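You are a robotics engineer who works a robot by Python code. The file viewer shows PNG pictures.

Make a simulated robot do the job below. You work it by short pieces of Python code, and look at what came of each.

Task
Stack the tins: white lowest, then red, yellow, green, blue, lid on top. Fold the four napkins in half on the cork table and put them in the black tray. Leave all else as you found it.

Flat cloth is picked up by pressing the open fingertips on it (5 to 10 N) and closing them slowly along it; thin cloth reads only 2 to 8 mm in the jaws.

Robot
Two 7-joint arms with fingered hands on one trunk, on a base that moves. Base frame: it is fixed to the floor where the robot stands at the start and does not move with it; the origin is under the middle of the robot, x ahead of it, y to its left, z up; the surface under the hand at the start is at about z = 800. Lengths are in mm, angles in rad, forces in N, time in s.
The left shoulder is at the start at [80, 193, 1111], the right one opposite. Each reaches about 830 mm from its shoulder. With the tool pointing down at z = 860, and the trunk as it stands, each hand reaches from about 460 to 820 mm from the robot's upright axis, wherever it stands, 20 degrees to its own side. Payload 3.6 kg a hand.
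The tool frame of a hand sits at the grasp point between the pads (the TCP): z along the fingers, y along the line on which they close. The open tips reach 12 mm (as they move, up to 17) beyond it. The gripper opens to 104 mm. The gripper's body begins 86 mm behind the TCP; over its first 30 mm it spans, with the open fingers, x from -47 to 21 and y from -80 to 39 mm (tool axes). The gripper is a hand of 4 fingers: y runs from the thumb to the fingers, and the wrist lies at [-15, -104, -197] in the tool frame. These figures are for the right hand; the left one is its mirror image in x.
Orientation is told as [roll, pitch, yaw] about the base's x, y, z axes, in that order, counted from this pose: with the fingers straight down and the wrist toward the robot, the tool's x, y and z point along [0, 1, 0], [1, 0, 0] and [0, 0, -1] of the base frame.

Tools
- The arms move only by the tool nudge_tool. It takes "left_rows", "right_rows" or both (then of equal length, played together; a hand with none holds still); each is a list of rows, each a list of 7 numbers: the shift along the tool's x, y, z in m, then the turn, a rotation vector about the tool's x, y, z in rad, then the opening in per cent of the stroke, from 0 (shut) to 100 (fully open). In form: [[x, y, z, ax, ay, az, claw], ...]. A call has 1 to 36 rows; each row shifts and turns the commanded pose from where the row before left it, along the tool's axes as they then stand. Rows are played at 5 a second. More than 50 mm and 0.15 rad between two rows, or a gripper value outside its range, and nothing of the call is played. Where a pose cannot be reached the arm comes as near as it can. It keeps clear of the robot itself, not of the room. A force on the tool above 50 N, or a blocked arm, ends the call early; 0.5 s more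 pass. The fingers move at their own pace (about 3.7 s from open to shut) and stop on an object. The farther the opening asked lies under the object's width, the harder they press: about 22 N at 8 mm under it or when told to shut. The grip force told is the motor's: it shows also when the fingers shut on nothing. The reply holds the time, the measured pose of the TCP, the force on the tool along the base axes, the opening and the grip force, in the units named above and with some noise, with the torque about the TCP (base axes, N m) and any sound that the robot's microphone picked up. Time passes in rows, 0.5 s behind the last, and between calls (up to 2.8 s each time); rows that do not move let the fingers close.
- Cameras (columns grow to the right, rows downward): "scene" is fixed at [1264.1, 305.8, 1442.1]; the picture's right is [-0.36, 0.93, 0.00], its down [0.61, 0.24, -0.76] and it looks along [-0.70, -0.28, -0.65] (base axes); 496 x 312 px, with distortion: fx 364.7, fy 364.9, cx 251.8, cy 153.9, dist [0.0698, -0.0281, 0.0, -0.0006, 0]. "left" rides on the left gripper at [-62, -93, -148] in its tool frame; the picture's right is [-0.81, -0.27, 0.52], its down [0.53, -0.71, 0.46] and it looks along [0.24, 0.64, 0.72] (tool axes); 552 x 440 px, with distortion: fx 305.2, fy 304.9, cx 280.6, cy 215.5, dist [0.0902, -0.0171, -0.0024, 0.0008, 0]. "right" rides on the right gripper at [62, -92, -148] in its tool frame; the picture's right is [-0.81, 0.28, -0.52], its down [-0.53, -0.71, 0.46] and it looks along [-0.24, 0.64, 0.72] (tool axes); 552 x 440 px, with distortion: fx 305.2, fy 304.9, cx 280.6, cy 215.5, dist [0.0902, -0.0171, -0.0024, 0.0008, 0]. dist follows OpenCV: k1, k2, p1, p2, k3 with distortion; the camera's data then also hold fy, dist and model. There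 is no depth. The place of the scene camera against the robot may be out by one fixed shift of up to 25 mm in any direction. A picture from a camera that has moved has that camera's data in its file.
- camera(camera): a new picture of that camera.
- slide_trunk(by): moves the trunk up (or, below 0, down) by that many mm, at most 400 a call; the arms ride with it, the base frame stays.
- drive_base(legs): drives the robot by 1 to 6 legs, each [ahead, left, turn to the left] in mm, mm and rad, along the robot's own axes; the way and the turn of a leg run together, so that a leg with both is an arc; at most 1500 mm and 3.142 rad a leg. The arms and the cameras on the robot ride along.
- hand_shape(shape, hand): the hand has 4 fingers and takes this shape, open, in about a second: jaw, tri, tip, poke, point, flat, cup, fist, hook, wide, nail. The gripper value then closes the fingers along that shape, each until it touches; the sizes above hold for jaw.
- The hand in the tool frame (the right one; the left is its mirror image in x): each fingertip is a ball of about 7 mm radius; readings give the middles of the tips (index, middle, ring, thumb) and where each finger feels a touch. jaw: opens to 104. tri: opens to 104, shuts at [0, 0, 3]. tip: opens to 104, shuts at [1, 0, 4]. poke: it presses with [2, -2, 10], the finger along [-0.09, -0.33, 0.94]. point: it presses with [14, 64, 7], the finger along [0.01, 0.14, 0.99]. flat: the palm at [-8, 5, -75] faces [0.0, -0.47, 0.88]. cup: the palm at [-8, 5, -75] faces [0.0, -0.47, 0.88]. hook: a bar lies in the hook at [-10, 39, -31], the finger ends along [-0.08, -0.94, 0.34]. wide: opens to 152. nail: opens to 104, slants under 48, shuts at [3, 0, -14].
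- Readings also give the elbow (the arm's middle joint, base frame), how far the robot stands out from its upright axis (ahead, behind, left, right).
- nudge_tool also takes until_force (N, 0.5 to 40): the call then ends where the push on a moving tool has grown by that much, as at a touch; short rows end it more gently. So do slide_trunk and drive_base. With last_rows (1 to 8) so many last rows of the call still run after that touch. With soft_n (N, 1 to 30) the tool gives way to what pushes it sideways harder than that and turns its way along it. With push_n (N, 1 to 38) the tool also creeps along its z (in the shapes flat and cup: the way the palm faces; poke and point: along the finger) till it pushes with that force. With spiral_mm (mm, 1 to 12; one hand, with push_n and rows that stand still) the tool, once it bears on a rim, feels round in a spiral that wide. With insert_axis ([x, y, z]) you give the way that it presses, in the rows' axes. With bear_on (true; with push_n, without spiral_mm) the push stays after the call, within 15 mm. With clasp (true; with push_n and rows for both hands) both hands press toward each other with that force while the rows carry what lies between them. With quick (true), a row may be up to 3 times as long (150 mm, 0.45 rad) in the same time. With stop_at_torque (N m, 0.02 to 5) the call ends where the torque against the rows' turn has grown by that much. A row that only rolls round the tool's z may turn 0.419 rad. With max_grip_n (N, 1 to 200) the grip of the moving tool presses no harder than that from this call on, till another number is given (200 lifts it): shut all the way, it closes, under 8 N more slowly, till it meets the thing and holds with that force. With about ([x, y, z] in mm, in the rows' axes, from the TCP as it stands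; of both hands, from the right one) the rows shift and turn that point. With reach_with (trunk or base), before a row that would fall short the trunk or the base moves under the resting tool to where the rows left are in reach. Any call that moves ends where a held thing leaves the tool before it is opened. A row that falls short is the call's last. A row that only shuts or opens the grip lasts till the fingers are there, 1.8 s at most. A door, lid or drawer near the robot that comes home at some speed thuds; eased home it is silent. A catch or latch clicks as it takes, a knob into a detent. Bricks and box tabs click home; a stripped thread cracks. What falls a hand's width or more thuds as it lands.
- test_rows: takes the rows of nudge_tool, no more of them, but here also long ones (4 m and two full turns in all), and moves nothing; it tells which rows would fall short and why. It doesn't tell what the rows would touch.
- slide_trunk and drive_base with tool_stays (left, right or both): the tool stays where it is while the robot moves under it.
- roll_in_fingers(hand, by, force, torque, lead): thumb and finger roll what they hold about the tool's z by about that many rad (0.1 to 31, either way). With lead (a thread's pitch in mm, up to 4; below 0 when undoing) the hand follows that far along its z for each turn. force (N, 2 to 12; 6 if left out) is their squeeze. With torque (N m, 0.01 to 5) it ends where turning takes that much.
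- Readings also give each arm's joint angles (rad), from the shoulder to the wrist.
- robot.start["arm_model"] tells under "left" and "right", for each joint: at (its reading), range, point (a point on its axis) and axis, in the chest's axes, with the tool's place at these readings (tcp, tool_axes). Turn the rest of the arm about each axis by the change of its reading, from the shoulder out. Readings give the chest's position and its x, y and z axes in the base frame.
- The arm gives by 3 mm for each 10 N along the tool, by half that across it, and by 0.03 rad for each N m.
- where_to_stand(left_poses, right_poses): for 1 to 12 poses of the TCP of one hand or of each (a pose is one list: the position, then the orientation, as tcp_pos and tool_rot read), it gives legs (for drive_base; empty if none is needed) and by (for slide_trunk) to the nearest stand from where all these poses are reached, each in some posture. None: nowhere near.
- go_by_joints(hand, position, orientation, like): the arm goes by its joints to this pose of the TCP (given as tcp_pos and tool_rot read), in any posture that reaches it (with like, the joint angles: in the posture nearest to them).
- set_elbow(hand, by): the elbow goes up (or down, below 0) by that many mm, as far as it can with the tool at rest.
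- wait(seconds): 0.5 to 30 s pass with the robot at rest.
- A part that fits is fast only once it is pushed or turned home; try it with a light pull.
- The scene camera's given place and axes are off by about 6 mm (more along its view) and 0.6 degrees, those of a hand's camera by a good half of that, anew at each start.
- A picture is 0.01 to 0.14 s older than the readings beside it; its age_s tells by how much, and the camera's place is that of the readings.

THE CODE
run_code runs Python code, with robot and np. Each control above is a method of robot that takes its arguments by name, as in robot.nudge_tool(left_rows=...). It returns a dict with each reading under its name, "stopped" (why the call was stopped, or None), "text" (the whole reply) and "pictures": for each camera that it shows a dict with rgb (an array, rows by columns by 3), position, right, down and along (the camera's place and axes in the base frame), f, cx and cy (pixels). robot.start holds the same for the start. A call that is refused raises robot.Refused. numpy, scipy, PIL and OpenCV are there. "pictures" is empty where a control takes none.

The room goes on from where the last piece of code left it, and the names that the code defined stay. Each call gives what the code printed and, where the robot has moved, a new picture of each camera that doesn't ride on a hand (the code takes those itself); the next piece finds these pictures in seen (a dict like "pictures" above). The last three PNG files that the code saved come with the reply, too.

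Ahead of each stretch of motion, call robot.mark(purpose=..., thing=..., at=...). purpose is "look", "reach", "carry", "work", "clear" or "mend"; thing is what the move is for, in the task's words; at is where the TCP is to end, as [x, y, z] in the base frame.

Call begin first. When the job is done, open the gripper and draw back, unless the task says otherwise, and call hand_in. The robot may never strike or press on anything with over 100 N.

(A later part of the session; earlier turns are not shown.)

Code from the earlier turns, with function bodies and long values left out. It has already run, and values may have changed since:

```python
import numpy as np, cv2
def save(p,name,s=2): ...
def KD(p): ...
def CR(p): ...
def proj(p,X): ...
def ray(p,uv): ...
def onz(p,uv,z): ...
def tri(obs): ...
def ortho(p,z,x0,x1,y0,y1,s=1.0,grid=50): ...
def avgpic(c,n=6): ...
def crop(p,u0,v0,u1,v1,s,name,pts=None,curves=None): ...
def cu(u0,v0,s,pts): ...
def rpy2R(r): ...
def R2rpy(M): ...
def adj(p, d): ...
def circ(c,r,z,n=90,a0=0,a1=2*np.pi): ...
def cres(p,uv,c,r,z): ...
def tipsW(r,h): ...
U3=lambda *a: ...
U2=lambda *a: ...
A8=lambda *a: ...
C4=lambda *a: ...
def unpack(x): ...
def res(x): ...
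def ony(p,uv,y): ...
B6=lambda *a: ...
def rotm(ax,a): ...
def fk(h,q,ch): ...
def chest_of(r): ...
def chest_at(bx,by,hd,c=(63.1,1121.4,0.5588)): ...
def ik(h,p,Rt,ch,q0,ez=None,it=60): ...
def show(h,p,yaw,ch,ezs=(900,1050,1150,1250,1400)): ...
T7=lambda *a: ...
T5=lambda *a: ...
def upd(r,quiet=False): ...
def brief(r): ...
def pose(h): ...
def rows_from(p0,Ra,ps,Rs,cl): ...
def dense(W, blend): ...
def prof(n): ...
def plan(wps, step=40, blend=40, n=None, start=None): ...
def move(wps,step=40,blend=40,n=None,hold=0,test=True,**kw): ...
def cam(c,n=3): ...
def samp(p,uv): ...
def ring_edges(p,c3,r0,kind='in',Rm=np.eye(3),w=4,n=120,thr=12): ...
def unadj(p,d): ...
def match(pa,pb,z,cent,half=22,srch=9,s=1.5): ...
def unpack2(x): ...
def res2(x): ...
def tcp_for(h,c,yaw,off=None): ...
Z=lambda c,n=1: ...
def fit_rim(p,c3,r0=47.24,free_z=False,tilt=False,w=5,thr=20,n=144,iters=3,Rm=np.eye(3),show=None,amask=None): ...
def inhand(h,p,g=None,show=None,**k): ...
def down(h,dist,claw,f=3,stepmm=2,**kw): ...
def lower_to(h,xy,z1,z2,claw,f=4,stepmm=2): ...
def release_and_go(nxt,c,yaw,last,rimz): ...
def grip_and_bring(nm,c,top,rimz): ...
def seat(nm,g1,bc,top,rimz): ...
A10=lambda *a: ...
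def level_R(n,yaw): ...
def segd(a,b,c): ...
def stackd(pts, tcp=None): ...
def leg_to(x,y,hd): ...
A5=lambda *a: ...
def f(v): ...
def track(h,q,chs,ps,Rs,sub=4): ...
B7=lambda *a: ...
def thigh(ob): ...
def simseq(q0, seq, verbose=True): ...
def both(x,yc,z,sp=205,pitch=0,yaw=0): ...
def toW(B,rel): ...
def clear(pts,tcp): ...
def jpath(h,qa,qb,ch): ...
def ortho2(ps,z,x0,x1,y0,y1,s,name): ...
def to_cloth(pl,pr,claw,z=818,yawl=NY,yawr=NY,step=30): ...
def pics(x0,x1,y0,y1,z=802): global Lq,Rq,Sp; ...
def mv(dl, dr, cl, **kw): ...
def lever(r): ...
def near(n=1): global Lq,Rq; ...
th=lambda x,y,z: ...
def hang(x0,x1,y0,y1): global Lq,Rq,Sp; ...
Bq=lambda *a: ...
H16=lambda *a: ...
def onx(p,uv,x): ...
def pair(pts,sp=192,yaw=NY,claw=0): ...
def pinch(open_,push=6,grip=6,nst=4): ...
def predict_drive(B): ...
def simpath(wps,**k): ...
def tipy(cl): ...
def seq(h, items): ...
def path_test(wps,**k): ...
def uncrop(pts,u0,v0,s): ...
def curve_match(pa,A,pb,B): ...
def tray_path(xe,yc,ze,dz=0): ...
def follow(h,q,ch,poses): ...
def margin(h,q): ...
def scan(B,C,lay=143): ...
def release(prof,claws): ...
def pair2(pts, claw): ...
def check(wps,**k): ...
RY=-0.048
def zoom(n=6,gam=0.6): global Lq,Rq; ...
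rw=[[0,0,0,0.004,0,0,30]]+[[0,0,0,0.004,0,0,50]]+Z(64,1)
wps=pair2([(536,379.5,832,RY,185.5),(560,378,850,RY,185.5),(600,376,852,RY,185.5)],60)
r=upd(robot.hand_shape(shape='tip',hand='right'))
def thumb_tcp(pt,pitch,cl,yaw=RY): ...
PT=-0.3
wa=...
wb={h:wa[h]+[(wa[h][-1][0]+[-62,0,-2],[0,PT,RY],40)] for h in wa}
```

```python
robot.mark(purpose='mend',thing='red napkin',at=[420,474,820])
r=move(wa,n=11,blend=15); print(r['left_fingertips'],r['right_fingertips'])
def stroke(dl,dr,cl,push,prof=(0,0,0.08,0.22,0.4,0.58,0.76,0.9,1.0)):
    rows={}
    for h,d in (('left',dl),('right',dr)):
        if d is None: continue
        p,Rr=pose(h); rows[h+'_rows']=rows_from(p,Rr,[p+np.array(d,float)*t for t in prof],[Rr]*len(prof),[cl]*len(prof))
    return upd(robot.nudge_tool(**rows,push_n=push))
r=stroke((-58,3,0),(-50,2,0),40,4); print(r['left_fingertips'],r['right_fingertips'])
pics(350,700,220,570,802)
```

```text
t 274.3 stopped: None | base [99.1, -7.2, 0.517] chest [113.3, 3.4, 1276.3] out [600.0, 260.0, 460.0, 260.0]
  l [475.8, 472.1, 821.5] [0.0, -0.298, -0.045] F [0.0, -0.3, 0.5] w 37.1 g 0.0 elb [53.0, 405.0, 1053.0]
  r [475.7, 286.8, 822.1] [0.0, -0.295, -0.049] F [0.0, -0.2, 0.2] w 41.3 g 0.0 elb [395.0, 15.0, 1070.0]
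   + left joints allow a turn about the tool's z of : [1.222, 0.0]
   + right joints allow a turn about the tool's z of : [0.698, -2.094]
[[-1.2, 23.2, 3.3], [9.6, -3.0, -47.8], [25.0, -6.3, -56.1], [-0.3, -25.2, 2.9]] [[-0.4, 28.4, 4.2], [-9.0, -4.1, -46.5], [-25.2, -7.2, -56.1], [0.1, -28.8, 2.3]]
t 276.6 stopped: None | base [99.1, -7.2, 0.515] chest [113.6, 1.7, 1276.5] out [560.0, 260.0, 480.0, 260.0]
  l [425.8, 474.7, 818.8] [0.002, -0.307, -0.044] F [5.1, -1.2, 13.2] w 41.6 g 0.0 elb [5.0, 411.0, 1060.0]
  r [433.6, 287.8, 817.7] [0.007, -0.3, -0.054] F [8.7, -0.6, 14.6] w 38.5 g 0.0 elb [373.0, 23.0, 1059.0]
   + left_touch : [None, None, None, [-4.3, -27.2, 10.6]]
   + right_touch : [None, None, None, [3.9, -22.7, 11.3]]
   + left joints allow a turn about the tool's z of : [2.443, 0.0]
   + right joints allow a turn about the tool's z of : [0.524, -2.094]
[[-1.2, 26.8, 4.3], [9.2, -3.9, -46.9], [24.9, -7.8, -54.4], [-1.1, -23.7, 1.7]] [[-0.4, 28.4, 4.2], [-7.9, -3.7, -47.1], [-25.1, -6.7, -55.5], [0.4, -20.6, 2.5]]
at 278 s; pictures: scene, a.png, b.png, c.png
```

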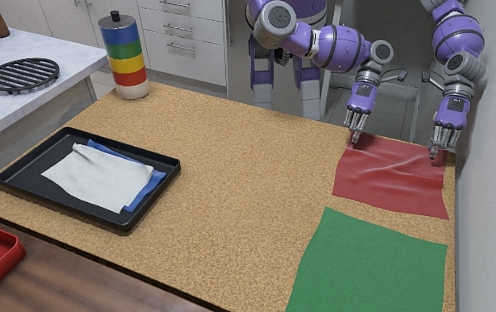

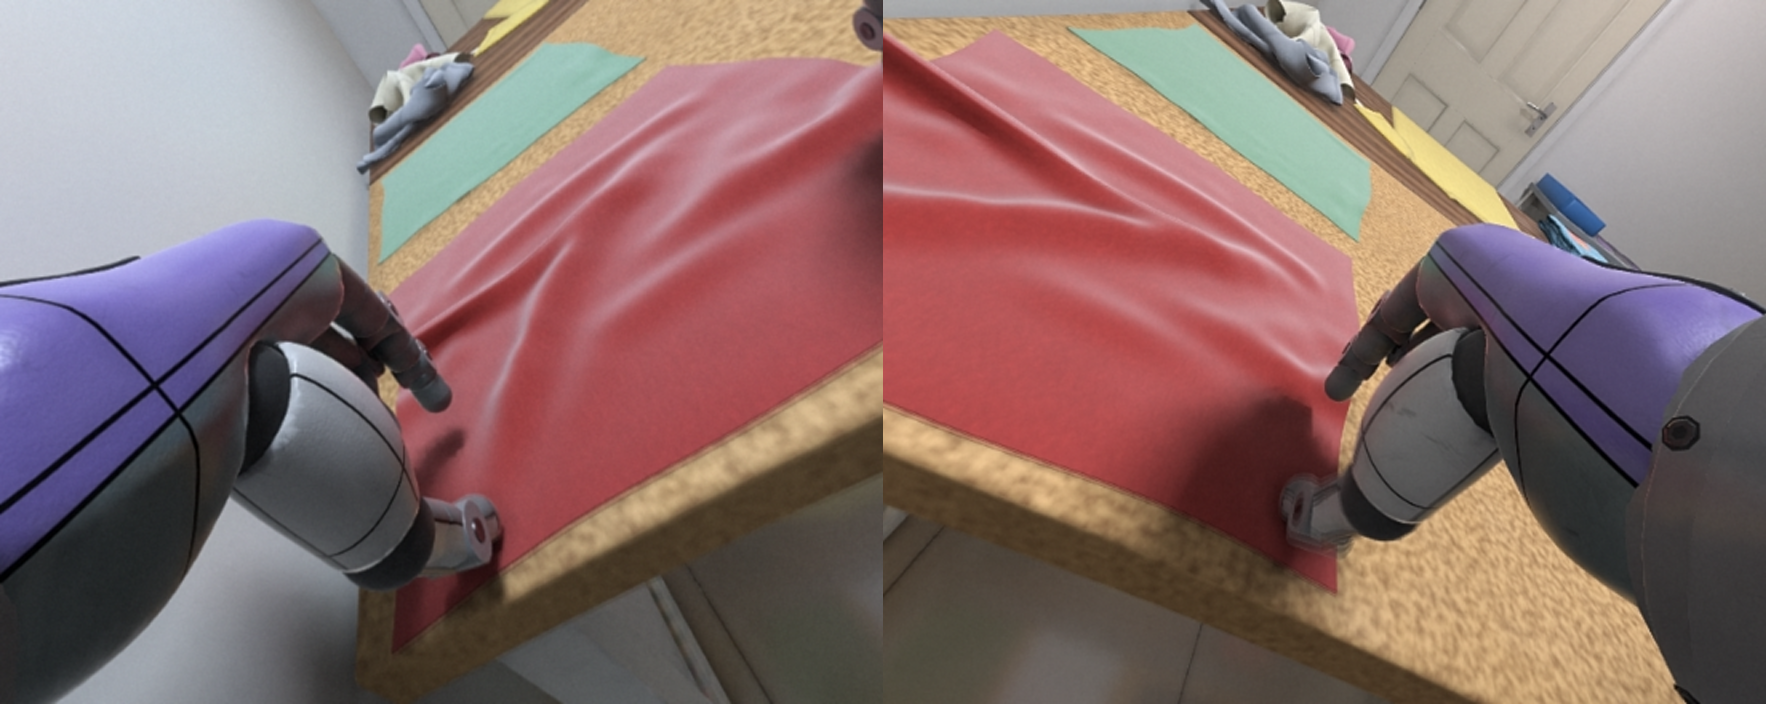

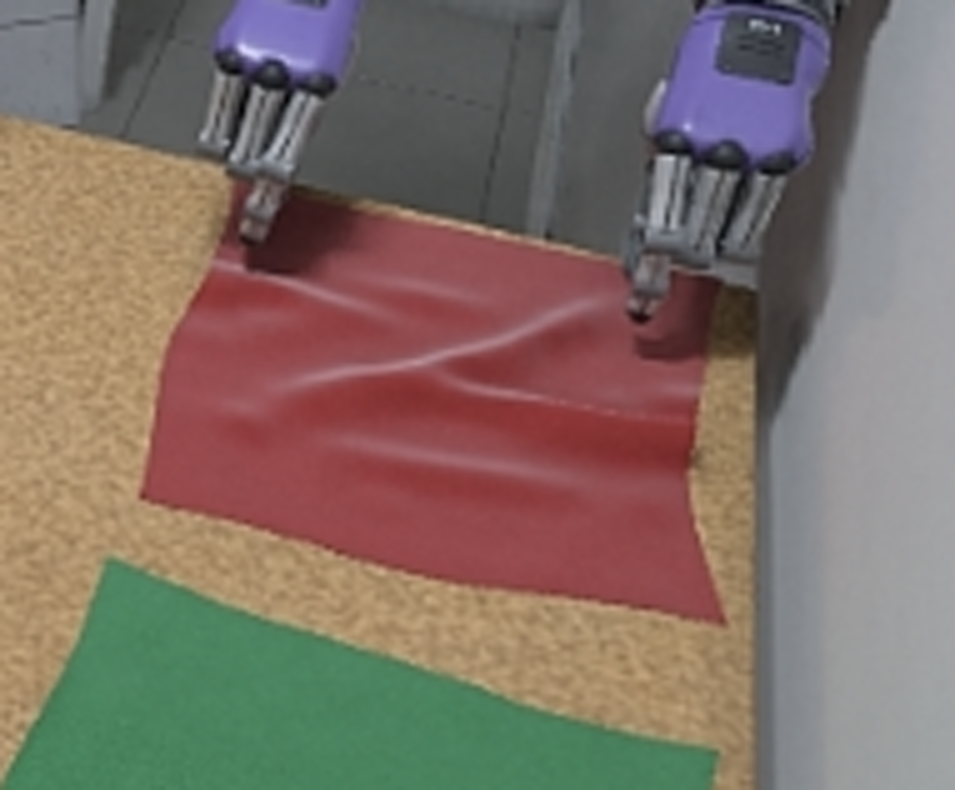

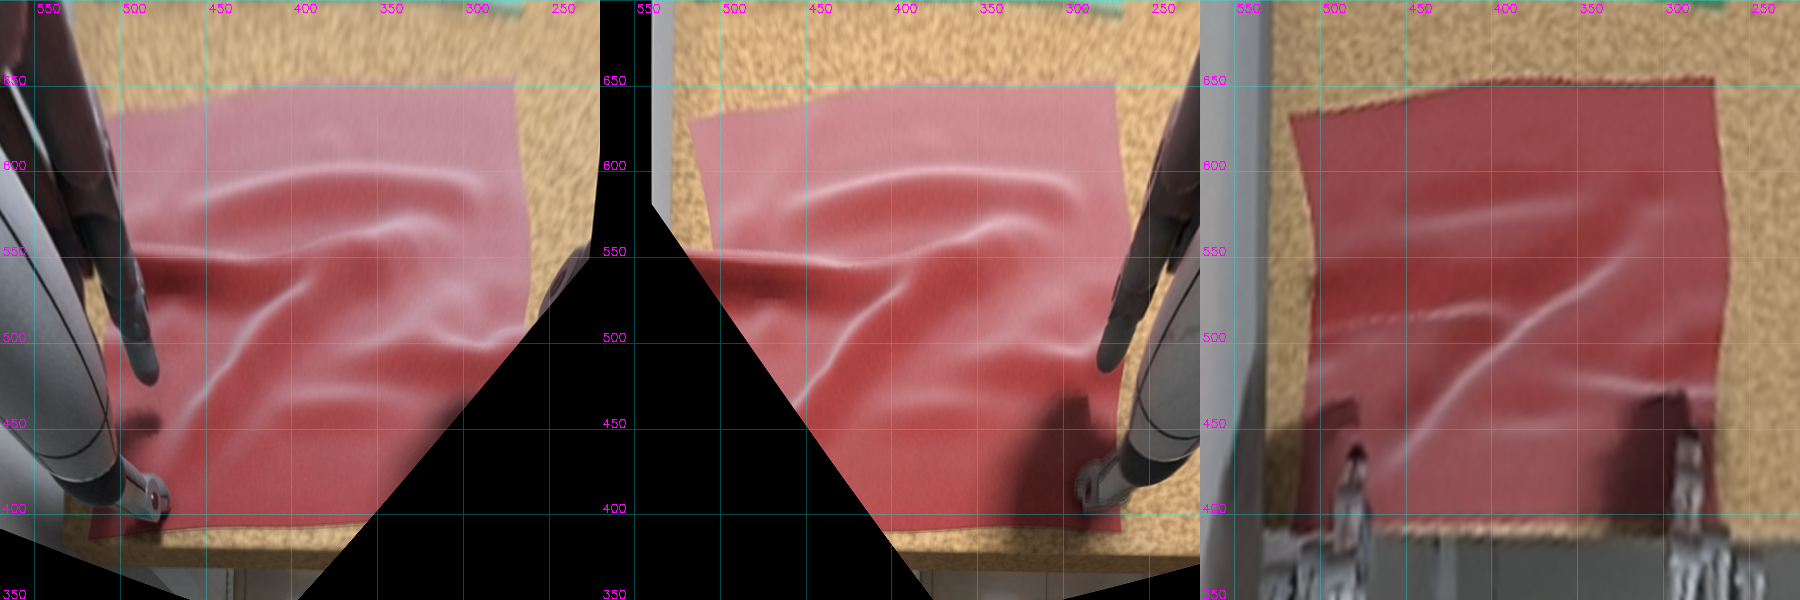

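```python
robot.mark(purpose='reach',thing='red napkin',at=[527,472,812])
pl,_=pose('left');pr,_=pose('right')
wa={'left':[(pl+[3,0,18],[0,-0.27,RY],38),((490,473,846),[0,-0.1,RY],33),((526,472,842),[0,0,RY],30),((526,472,826),[0,0,RY],30)],
    'right':[(pr+[3,0,18],[0,-0.27,RY],40),((495,288,846),[0,-0.1,RY],40),((530,287,842),[0,0,RY],40),((530,287,826),[0,0,RY],40)]}
check(wa,step=22,blend=15)
r=move(wa,step=22,blend=15); print(r['left_fingertips'],r['right_fingertips'])
pics(350,700,220,570,802)
```

```text
8 rows; spacing 185..187 every row is in reach
left end elbow [ 155.  397. 1080.] stack clearance 664 elbow ymax 418 err 0.0
right end elbow [ 430.   -5. 1087.] stack clearance 289 elbow ymax 20 err 0.0
t 280.9 stopped: None | base [99.1, -7.2, 0.517] chest [113.4, 3.4, 1276.3] out [660.0, 260.0, 400.0, 260.0]
  l [522.1, 471.8, 818.3] [-0.002, 0.007, -0.054] F [-0.2, 0.2, 0.2] w 30.4 g 0.1 elb [154.0, 396.0, 1077.0]
  r [526.2, 288.2, 821.7] [-0.007, -0.005, -0.042] F [0.1, 0.1, 0.1] w 42.3 g 0.0 elb [424.0, -3.0, 1082.0]
   + left joints allow a turn about the tool's z of : [0.524, -0.873]
   + right joints allow a turn about the tool's z of : [0.698, -1.571]
[[-0.4, 23.3, 4.3], [9.2, -3.9, -46.9], [24.9, -7.8, -54.4], [0.4, -23.7, 2.8]] [[-0.4, 28.4, 4.2], [-7.9, -3.7, -47.1], [-25.1, -6.7, -55.5], [0.0, -28.8, 2.6]]
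at 281 s; pictures: scene, a.png, b.png, c.png
```

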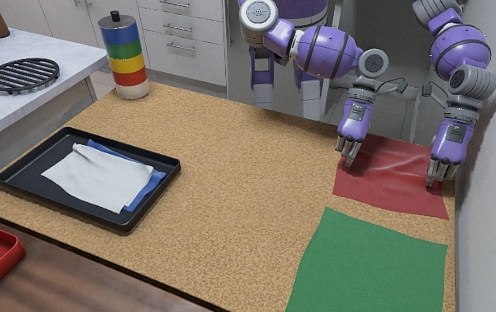

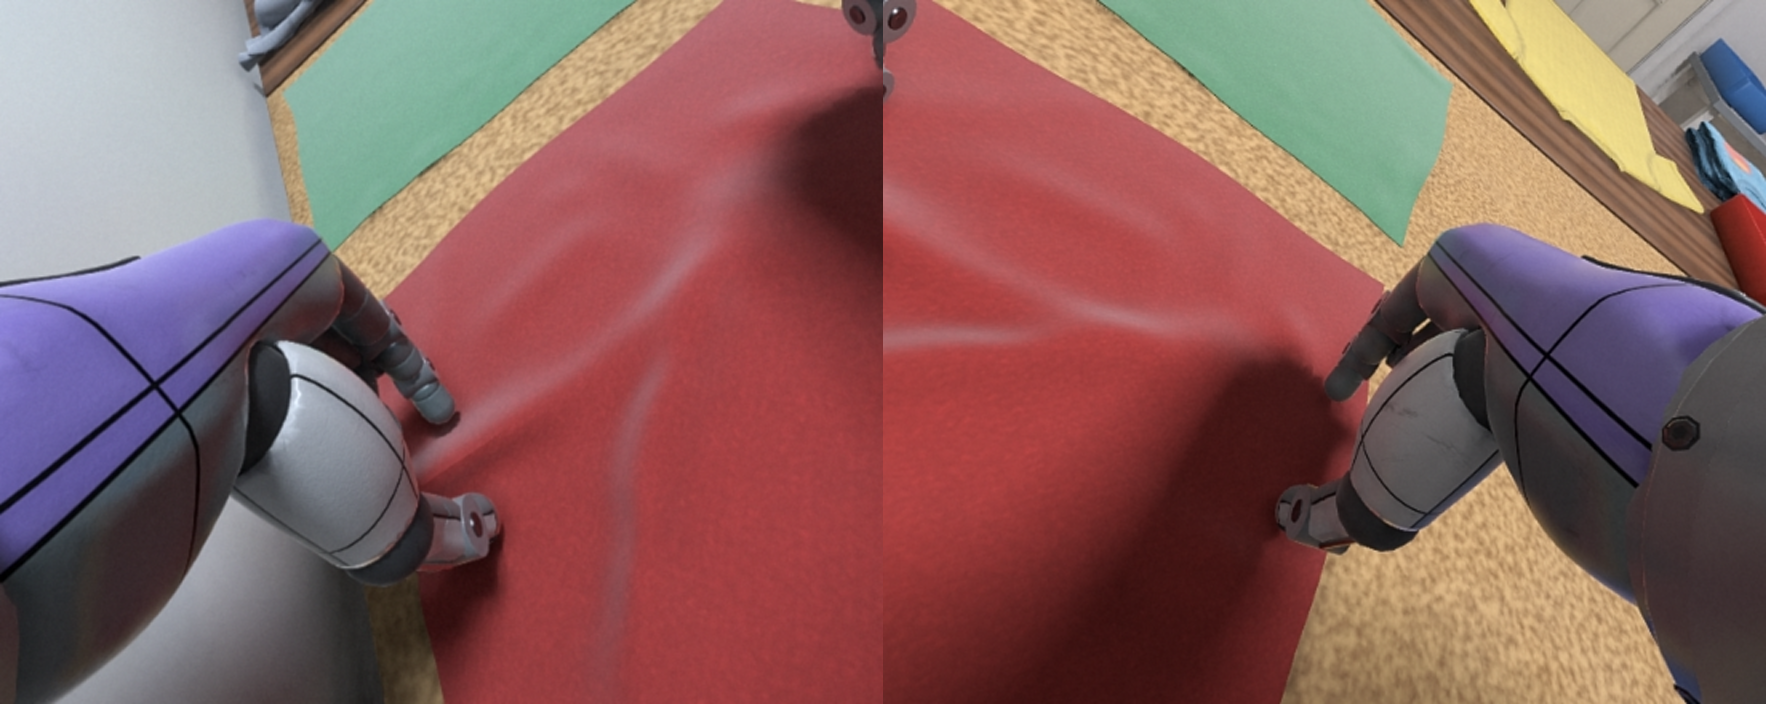

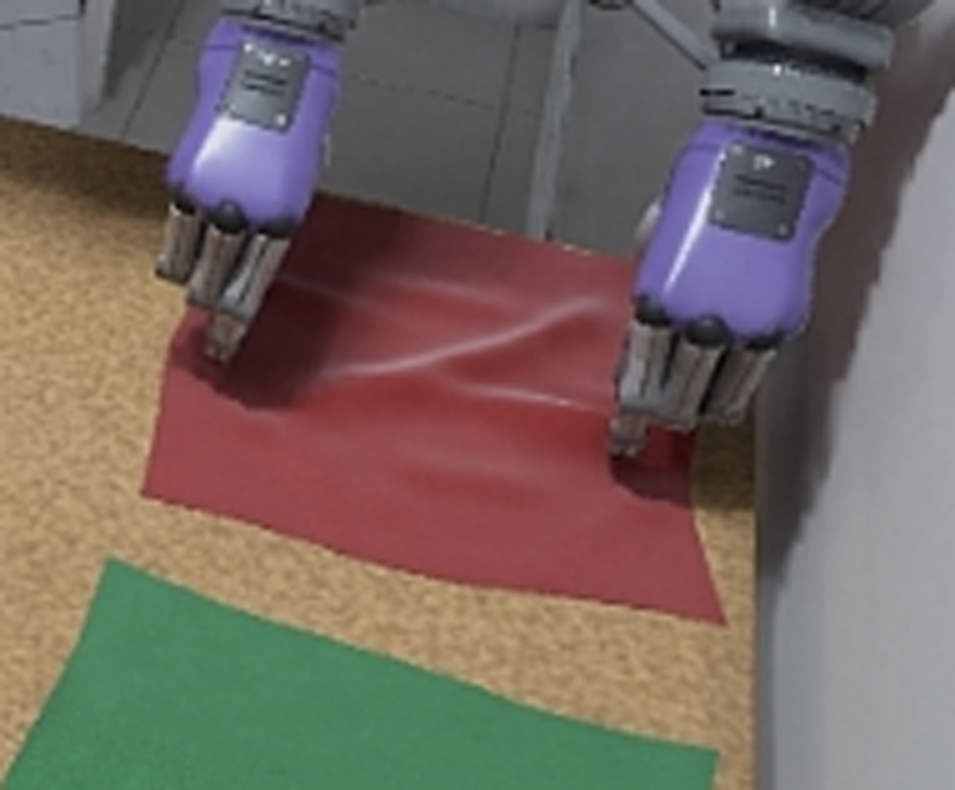

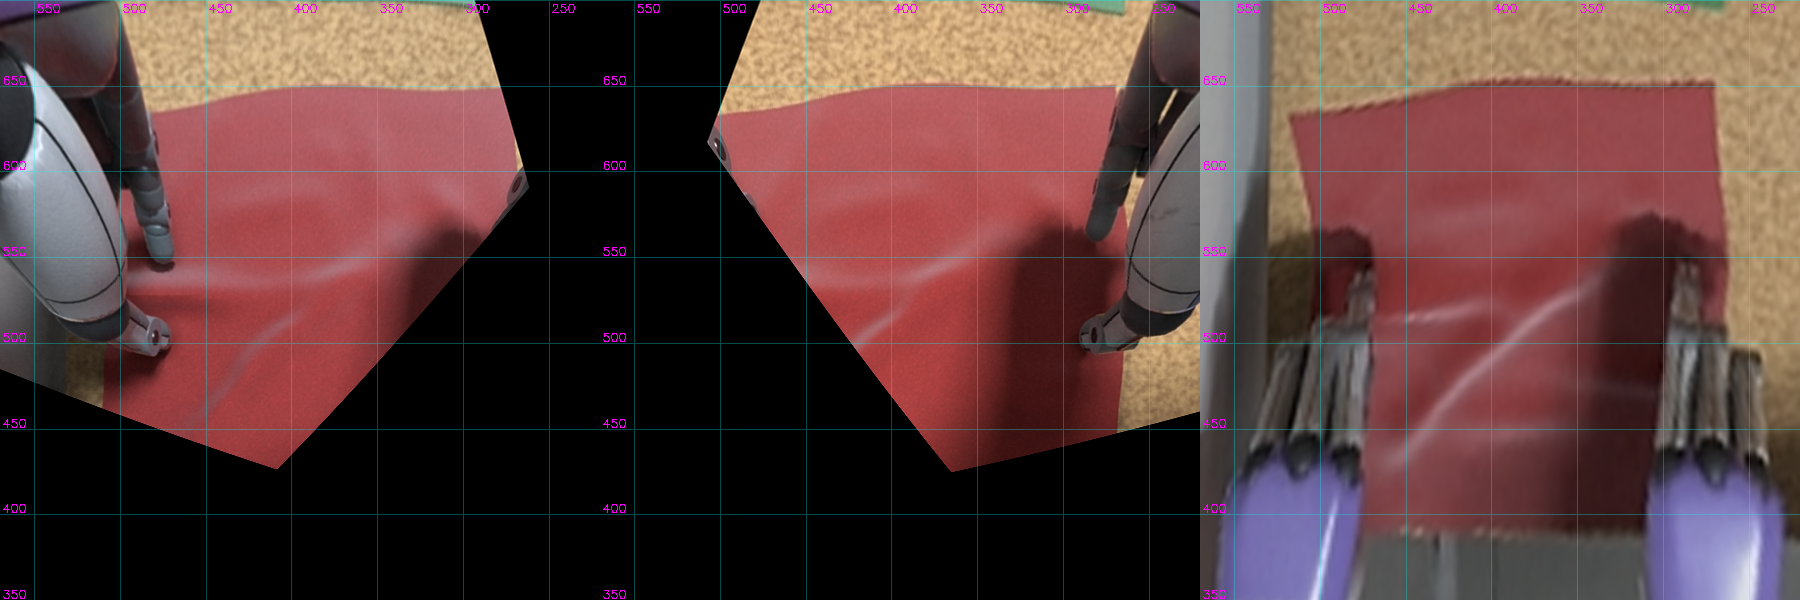

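```python
r=upd(robot.nudge_tool(left_rows=[[0,0.001,0.002,-0.01,0,0,30],[0,0,0.002,-0.01,0,0,30]]+Z(30,3),right_rows=[[0,0.001,0.004,-0.004,0,0,40],[0,0,0.003,-0.004,0,0,40]]+Z(40,3),push_n=7)); print(lever(r),r['left_fingertips'],r['right_fingertips'])
```

```text
t 282.4 stopped: None | base [99.1, -7.1, 0.517] chest [112.3, 2.4, 1276.3] out [660.0, 260.0, 390.0, 260.0]
  l [522.7, 471.6, 812.3] [-0.003, -0.01, -0.051] F [-3.6, -0.5, 9.2] w 31.1 g 6.9 elb [155.0, 393.0, 1074.0]
  r [526.2, 288.5, 812.5] [-0.005, -0.002, -0.042] F [0.5, -0.8, 8.2] w 40.9 g 0.1 elb [420.0, -1.0, 1079.0]
   + left_mean force : [-1.54, -0.05, 9.4]
   + left_touch : [None, None, None, [-4.6, -26.9, 12.5]]
   + right_mean force : [0.14, -0.81, 9.47]
   + left joints allow a turn about the tool's z of : [0.349, -0.873]
   + right joints allow a turn about the tool's z of : [0.524, -1.396]
{'left': (np.float64(9.2), 26), 'right': (np.float64(8.2), 34)} [[0.0, 19.9, 3.1], [8.5, -3.7, -47.8], [25.2, -7.5, -55.7], [0.4, -23.7, 2.8]] [[1.3, 28.6, 4.2], [-7.9, -3.7, -47.1], [-25.1, -6.7, -55.5], [-0.5, -27.7, 2.8]]
at 282 s; pictures: scene
```

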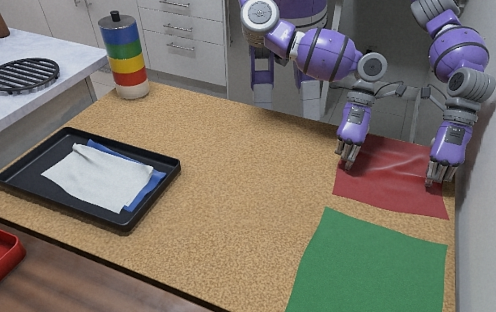

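```python
r=upd(robot.nudge_tool(left_rows=[[0,0,0,0.03,0,0,30]]+Z(30,1),right_rows=[[0,0,0,0.022,0,0,40]]+Z(40,1),push_n=7,max_grip_n=6)); print(lever(r),r['left_fingertips'],r['right_fingertips'])
near(2)
```

```text
t 283.7 stopped: None | base [99.0, -7.1, 0.517] chest [112.5, 2.9, 1276.3] out [660.0, 260.0, 390.0, 260.0]
  l [522.8, 471.7, 811.5] [-0.002, 0.012, -0.049] F [-1.6, 0.1, 4.8] w 26.6 g 0.5 elb [159.0, 393.0, 1076.0]
  r [526.5, 289.1, 812.4] [0.002, 0.009, -0.04] F [0.1, 1.1, 5.9] w 41.3 g 0.1 elb [421.0, -3.0, 1079.0]
   + left_touch : [[-3.9, 17.0, 10.8], None, None, [-3.7, -23.3, 12.2]]
   + right_touch : [[2.6, 30.0, 12.3], None, None, None]
   + left joints allow a turn about the tool's z of : [0.349, -0.873]
   + right joints allow a turn about the tool's z of : [0.524, -1.396]
{'left': (np.float64(4.8), -8), 'right': (np.float64(5.9), -25)} [[-0.4, 16.1, 2.9], [7.8, -4.6, -48.6], [25.1, -6.7, -57.5], [-0.5, -20.4, 3.0]] [[-0.2, 26.5, 4.1], [-7.9, -3.7, -47.1], [-25.1, -6.7, -55.5], [0.0, -29.4, 2.3]]
at 284 s; pictures: scene, a.png
```

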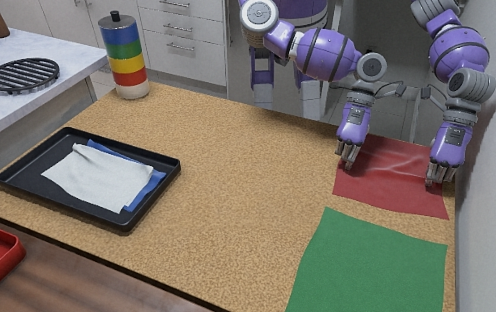

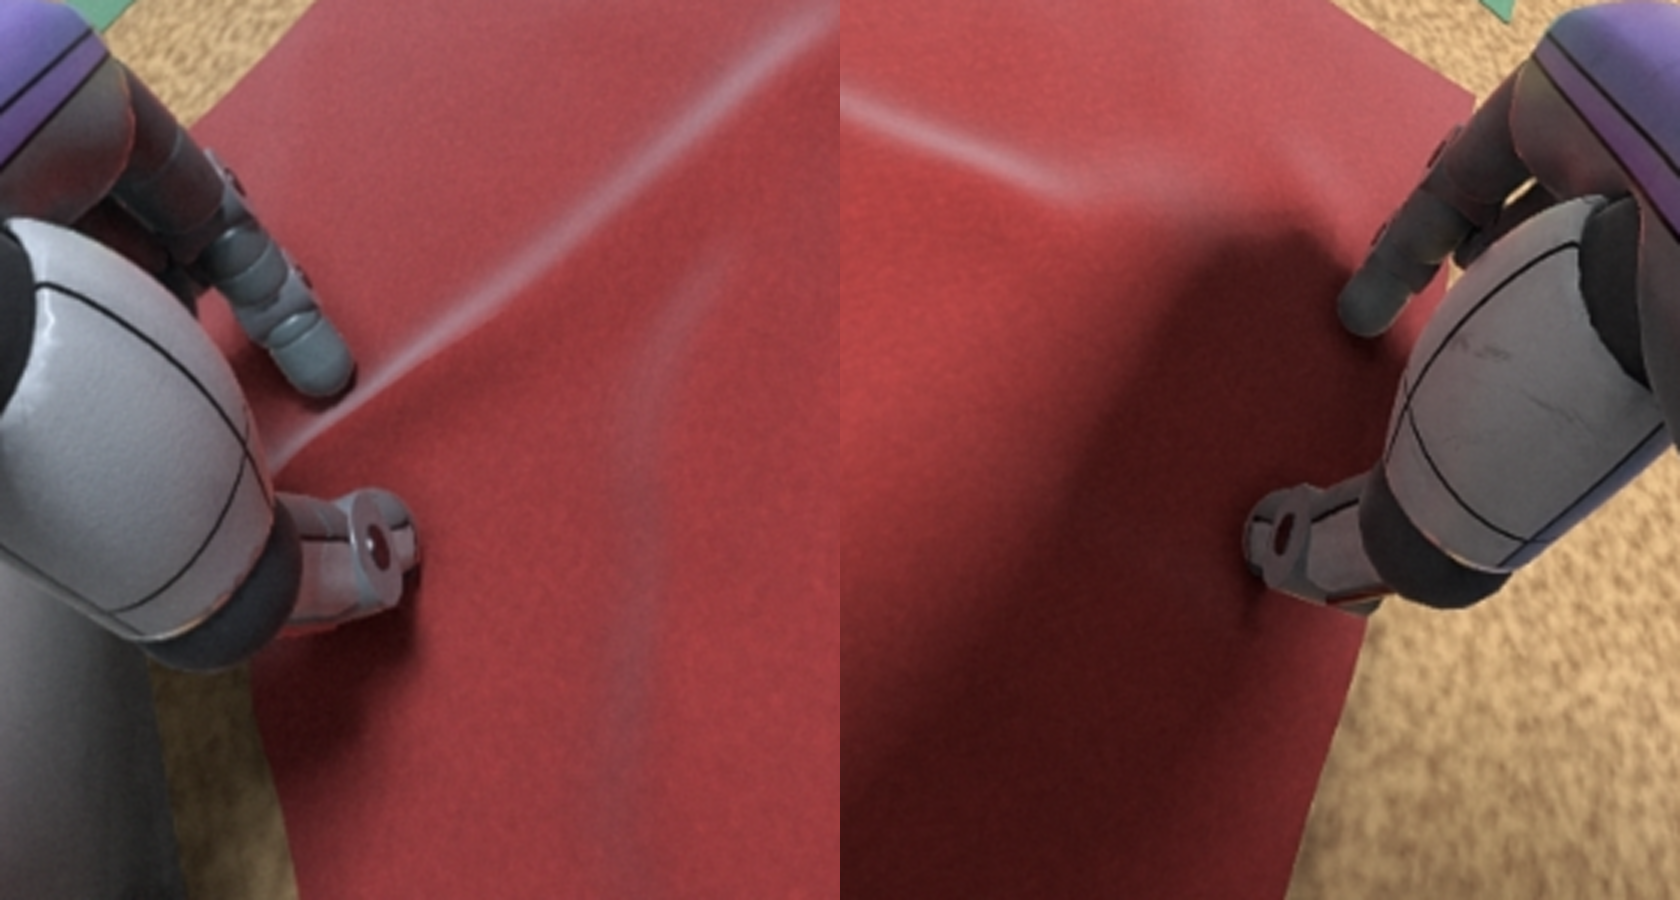

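```python
robot.mark(purpose='work',thing='red napkin',at=[523,472,812])
r=upd(robot.nudge_tool(left_rows=[[0,0,0,-0.004,0,0,26]]+Z(0,7),right_rows=[[0,0,0,-0.009,0,0,40]]+Z(0,7),push_n=7.5,max_grip_n=6)); print(lever(r),r['left_fingertips'],r['right_fingertips'])
pics(350,700,220,570,802); near(2)
```

```text
t 288.6 stopped: None | base [99.1, -7.1, 0.517] chest [112.8, 2.7, 1276.3] out [660.0, 260.0, 390.0, 260.0]
  l [525.9, 471.4, 812.9] [-0.002, 0.0, -0.049] F [3.3, 1.1, 7.6] w 0.0 g 6.3 elb [160.0, 392.0, 1076.0]
  r [526.7, 289.2, 812.5] [-0.003, 0.005, -0.047] F [-0.1, 0.6, 7.3] w 0.0 g 6.0 elb [419.0, -1.0, 1079.0]
   + left_mean force : [3.27, 0.97, 7.54]
   + left_touch : [[-4.1, 12.6, 11.8], None, None, None]
   + right_mean force : [-0.33, 0.71, 7.26]
   + left joints allow a turn about the tool's z of : [0.349, -0.873]
   + right joints allow a turn about the tool's z of : [0.524, -1.396]
{'left': (np.float64(7.6), -18), 'right': (np.float64(7.3), 12)} [[-0.8, 8.7, 5.3], [9.2, -2.0, -58.9], [24.8, -4.2, -66.2], [0.0, -4.5, 3.7]] [[0.4, 5.5, 4.7], [-8.1, -3.3, -59.3], [-25.2, -4.6, -65.7], [-0.9, -3.5, 3.5]]
at 289 s; pictures: scene, b.png, c.png, a.png
```

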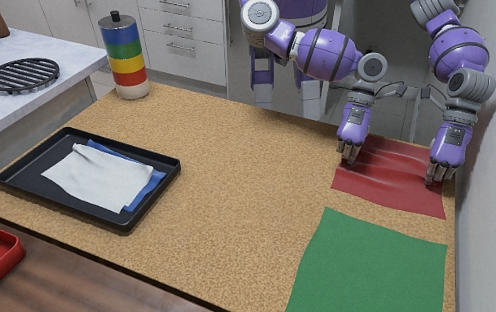

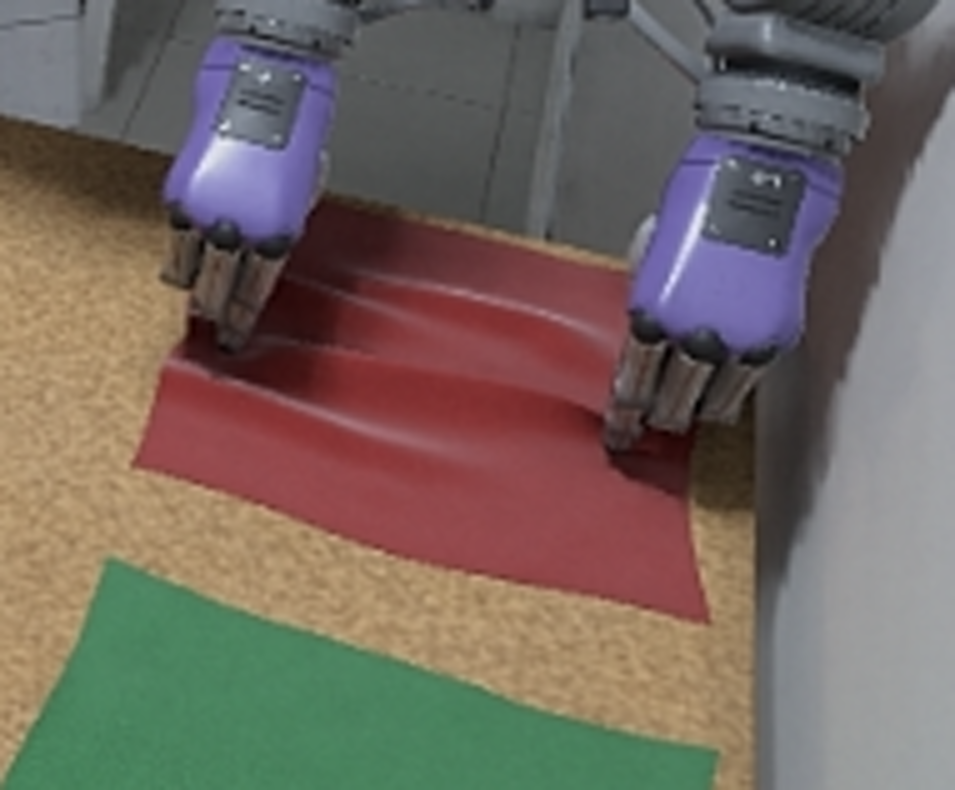

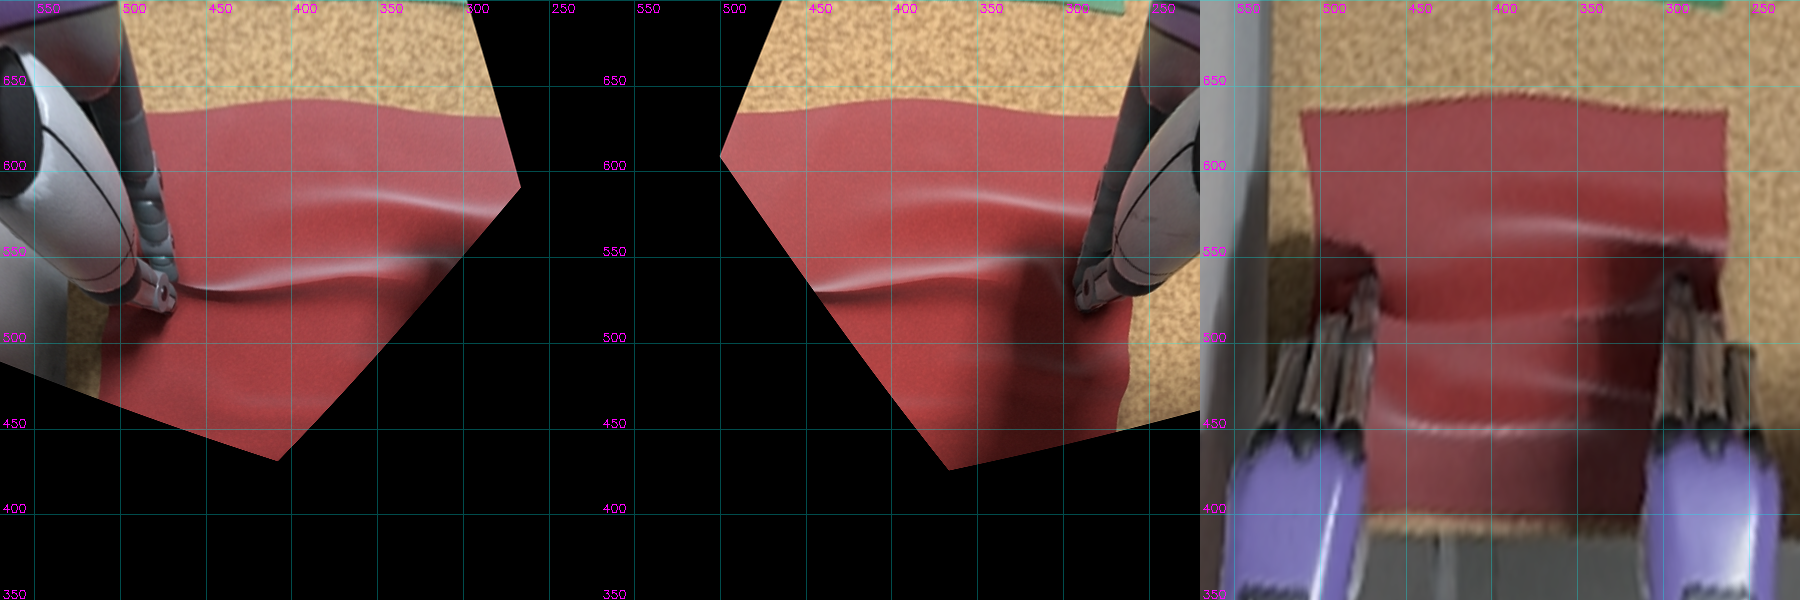

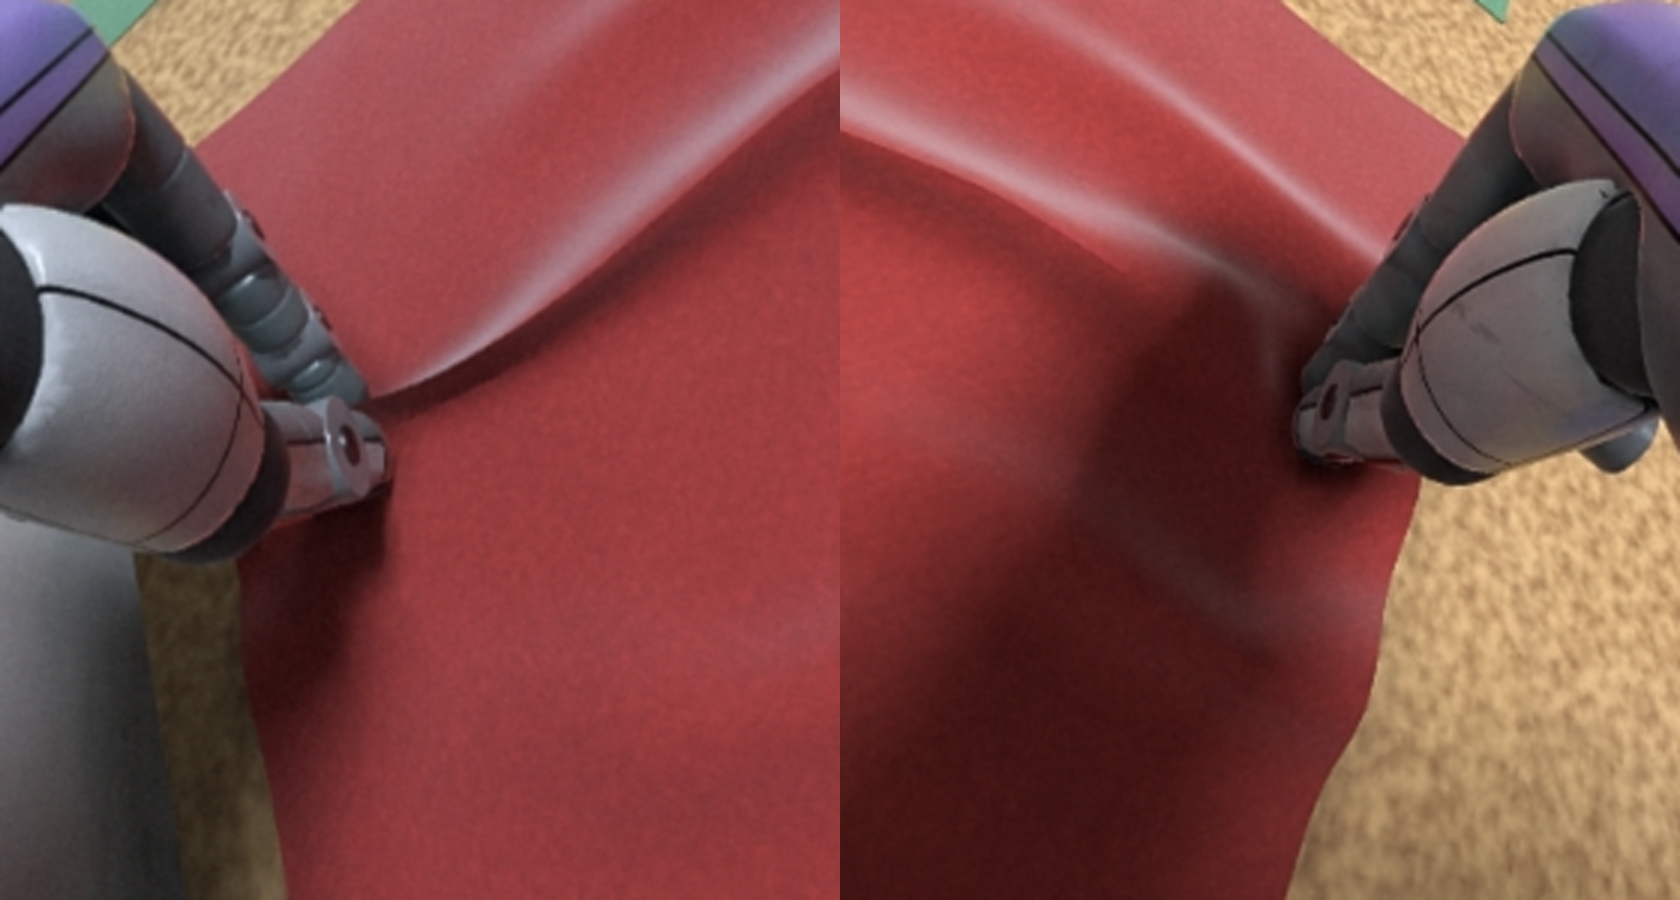

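```python
zoom(8,0.55); Sp=cam('scene',10); crop(Sp,320,125,460,230,9,'b.png')
```

```text
at 289 s; pictures: a.png, b.png
```

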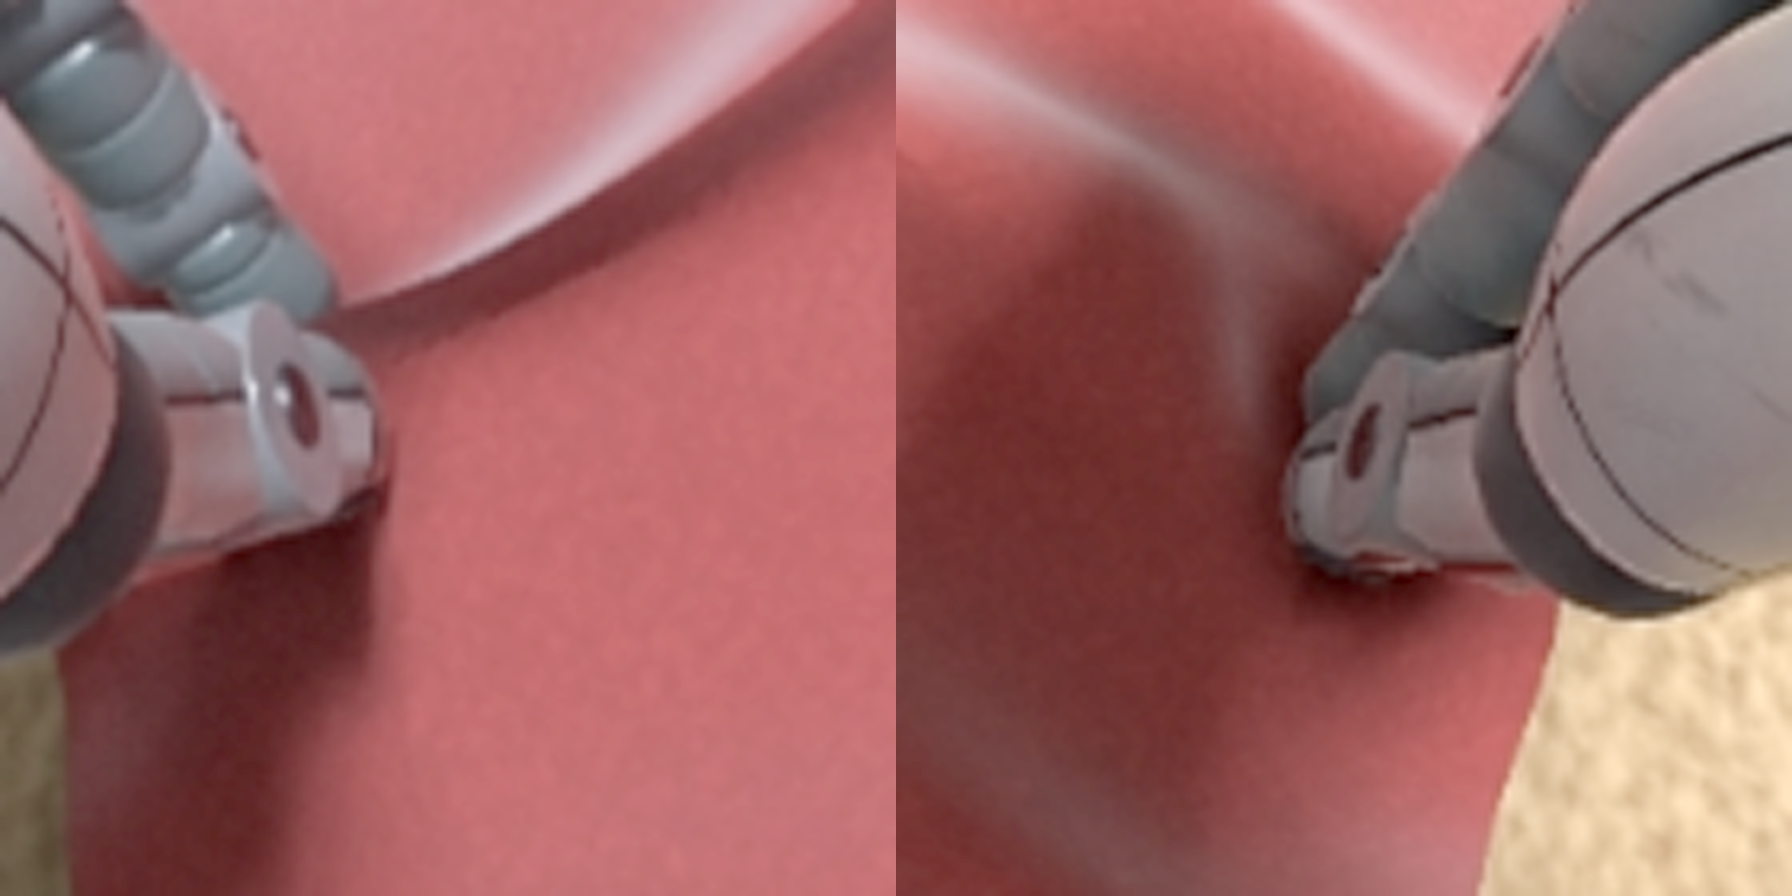

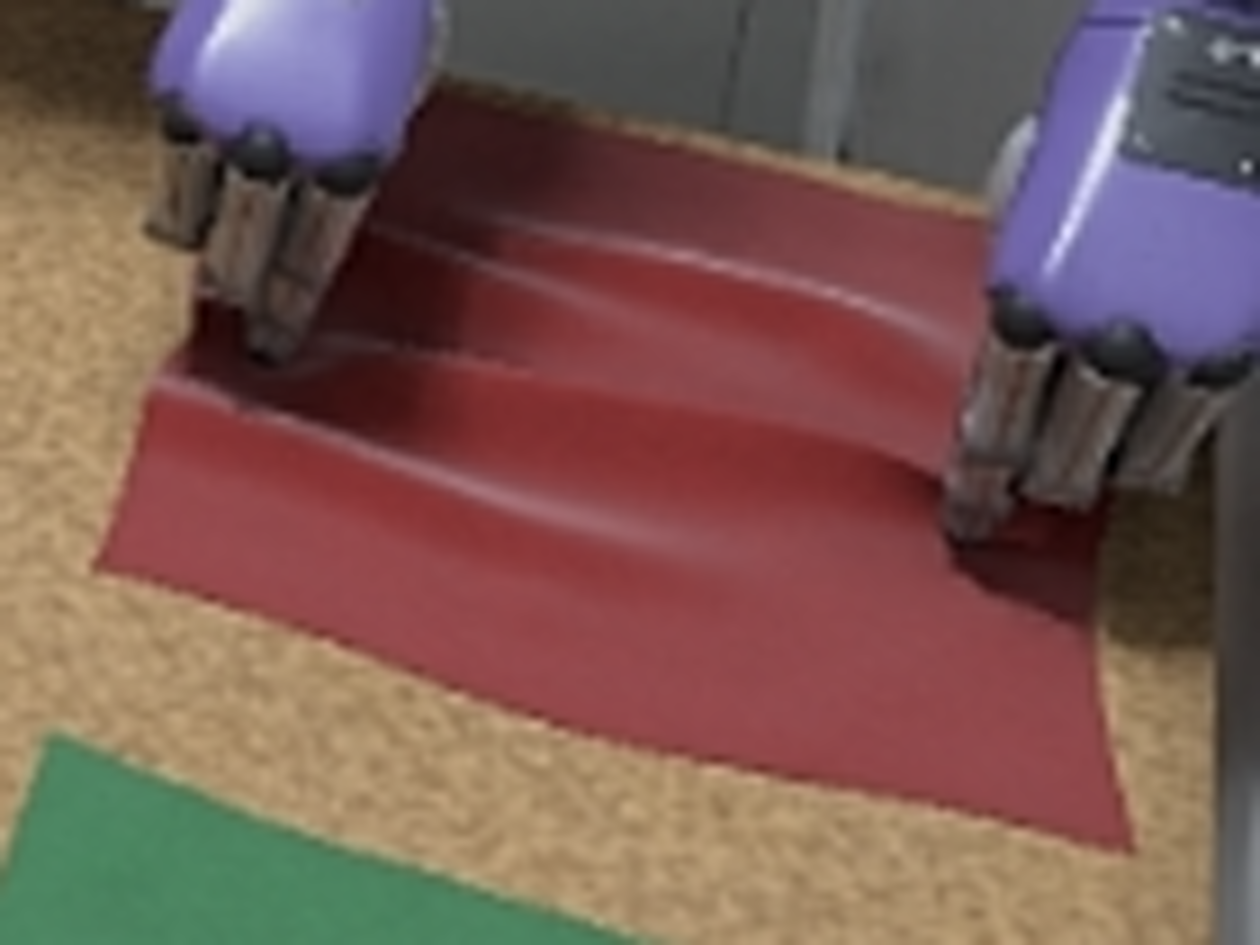

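```python
robot.mark(purpose='mend',thing='red napkin',at=[524,471,845])
pl,Rl=pose('left');pr,Rr=pose('right')
rows={'left_rows':rows_from(pl,Rl,[pl+[0,0,z] for z in (0,0,1,3,7,13,20,27,33,36)],[Rl]*10,[0]*10),
      'right_rows':rows_from(pr,Rr,[pr+[0,0,z] for z in (4,10,17,23,28,31,32,32,32,32)],[Rr]*10,[0,6,12,18,24,30,33,33,33,33])}
r=upd(robot.nudge_tool(**rows,max_grip_n=9)); print(r['left_fingertips'],r['right_fingertips'])
pics(350,700,220,570,802)
```

```text
t 291.1 stopped: None | base [99.1, -7.2, 0.517] chest [113.4, 3.4, 1276.3] out [660.0, 260.0, 400.0, 260.0]
  l [523.0, 471.6, 843.8] [-0.002, 0.014, -0.051] F [-0.4, 0.0, -0.3] w 0.0 g 8.5 elb [150.0, 404.0, 1083.0]
  r [527.4, 288.2, 840.9] [-0.007, 0.005, -0.049] F [0.4, -0.1, 0.0] w 33.6 g 0.0 elb [429.0, -6.0, 1085.0]
   + left joints allow a turn about the tool's z of : [0.524, -0.873]
   + right joints allow a turn about the tool's z of : [0.698, -1.571]
[[-0.8, 8.7, 5.3], [9.2, -2.0, -58.9], [24.8, -4.2, -66.2], [0.7, -4.3, 2.9]] [[-0.1, 24.4, 4.6], [-8.4, -4.2, -47.9], [-25.1, -7.0, -55.0], [-0.2, -25.6, 3.0]]
at 291 s; pictures: scene, a.png, b.png, c.png
```

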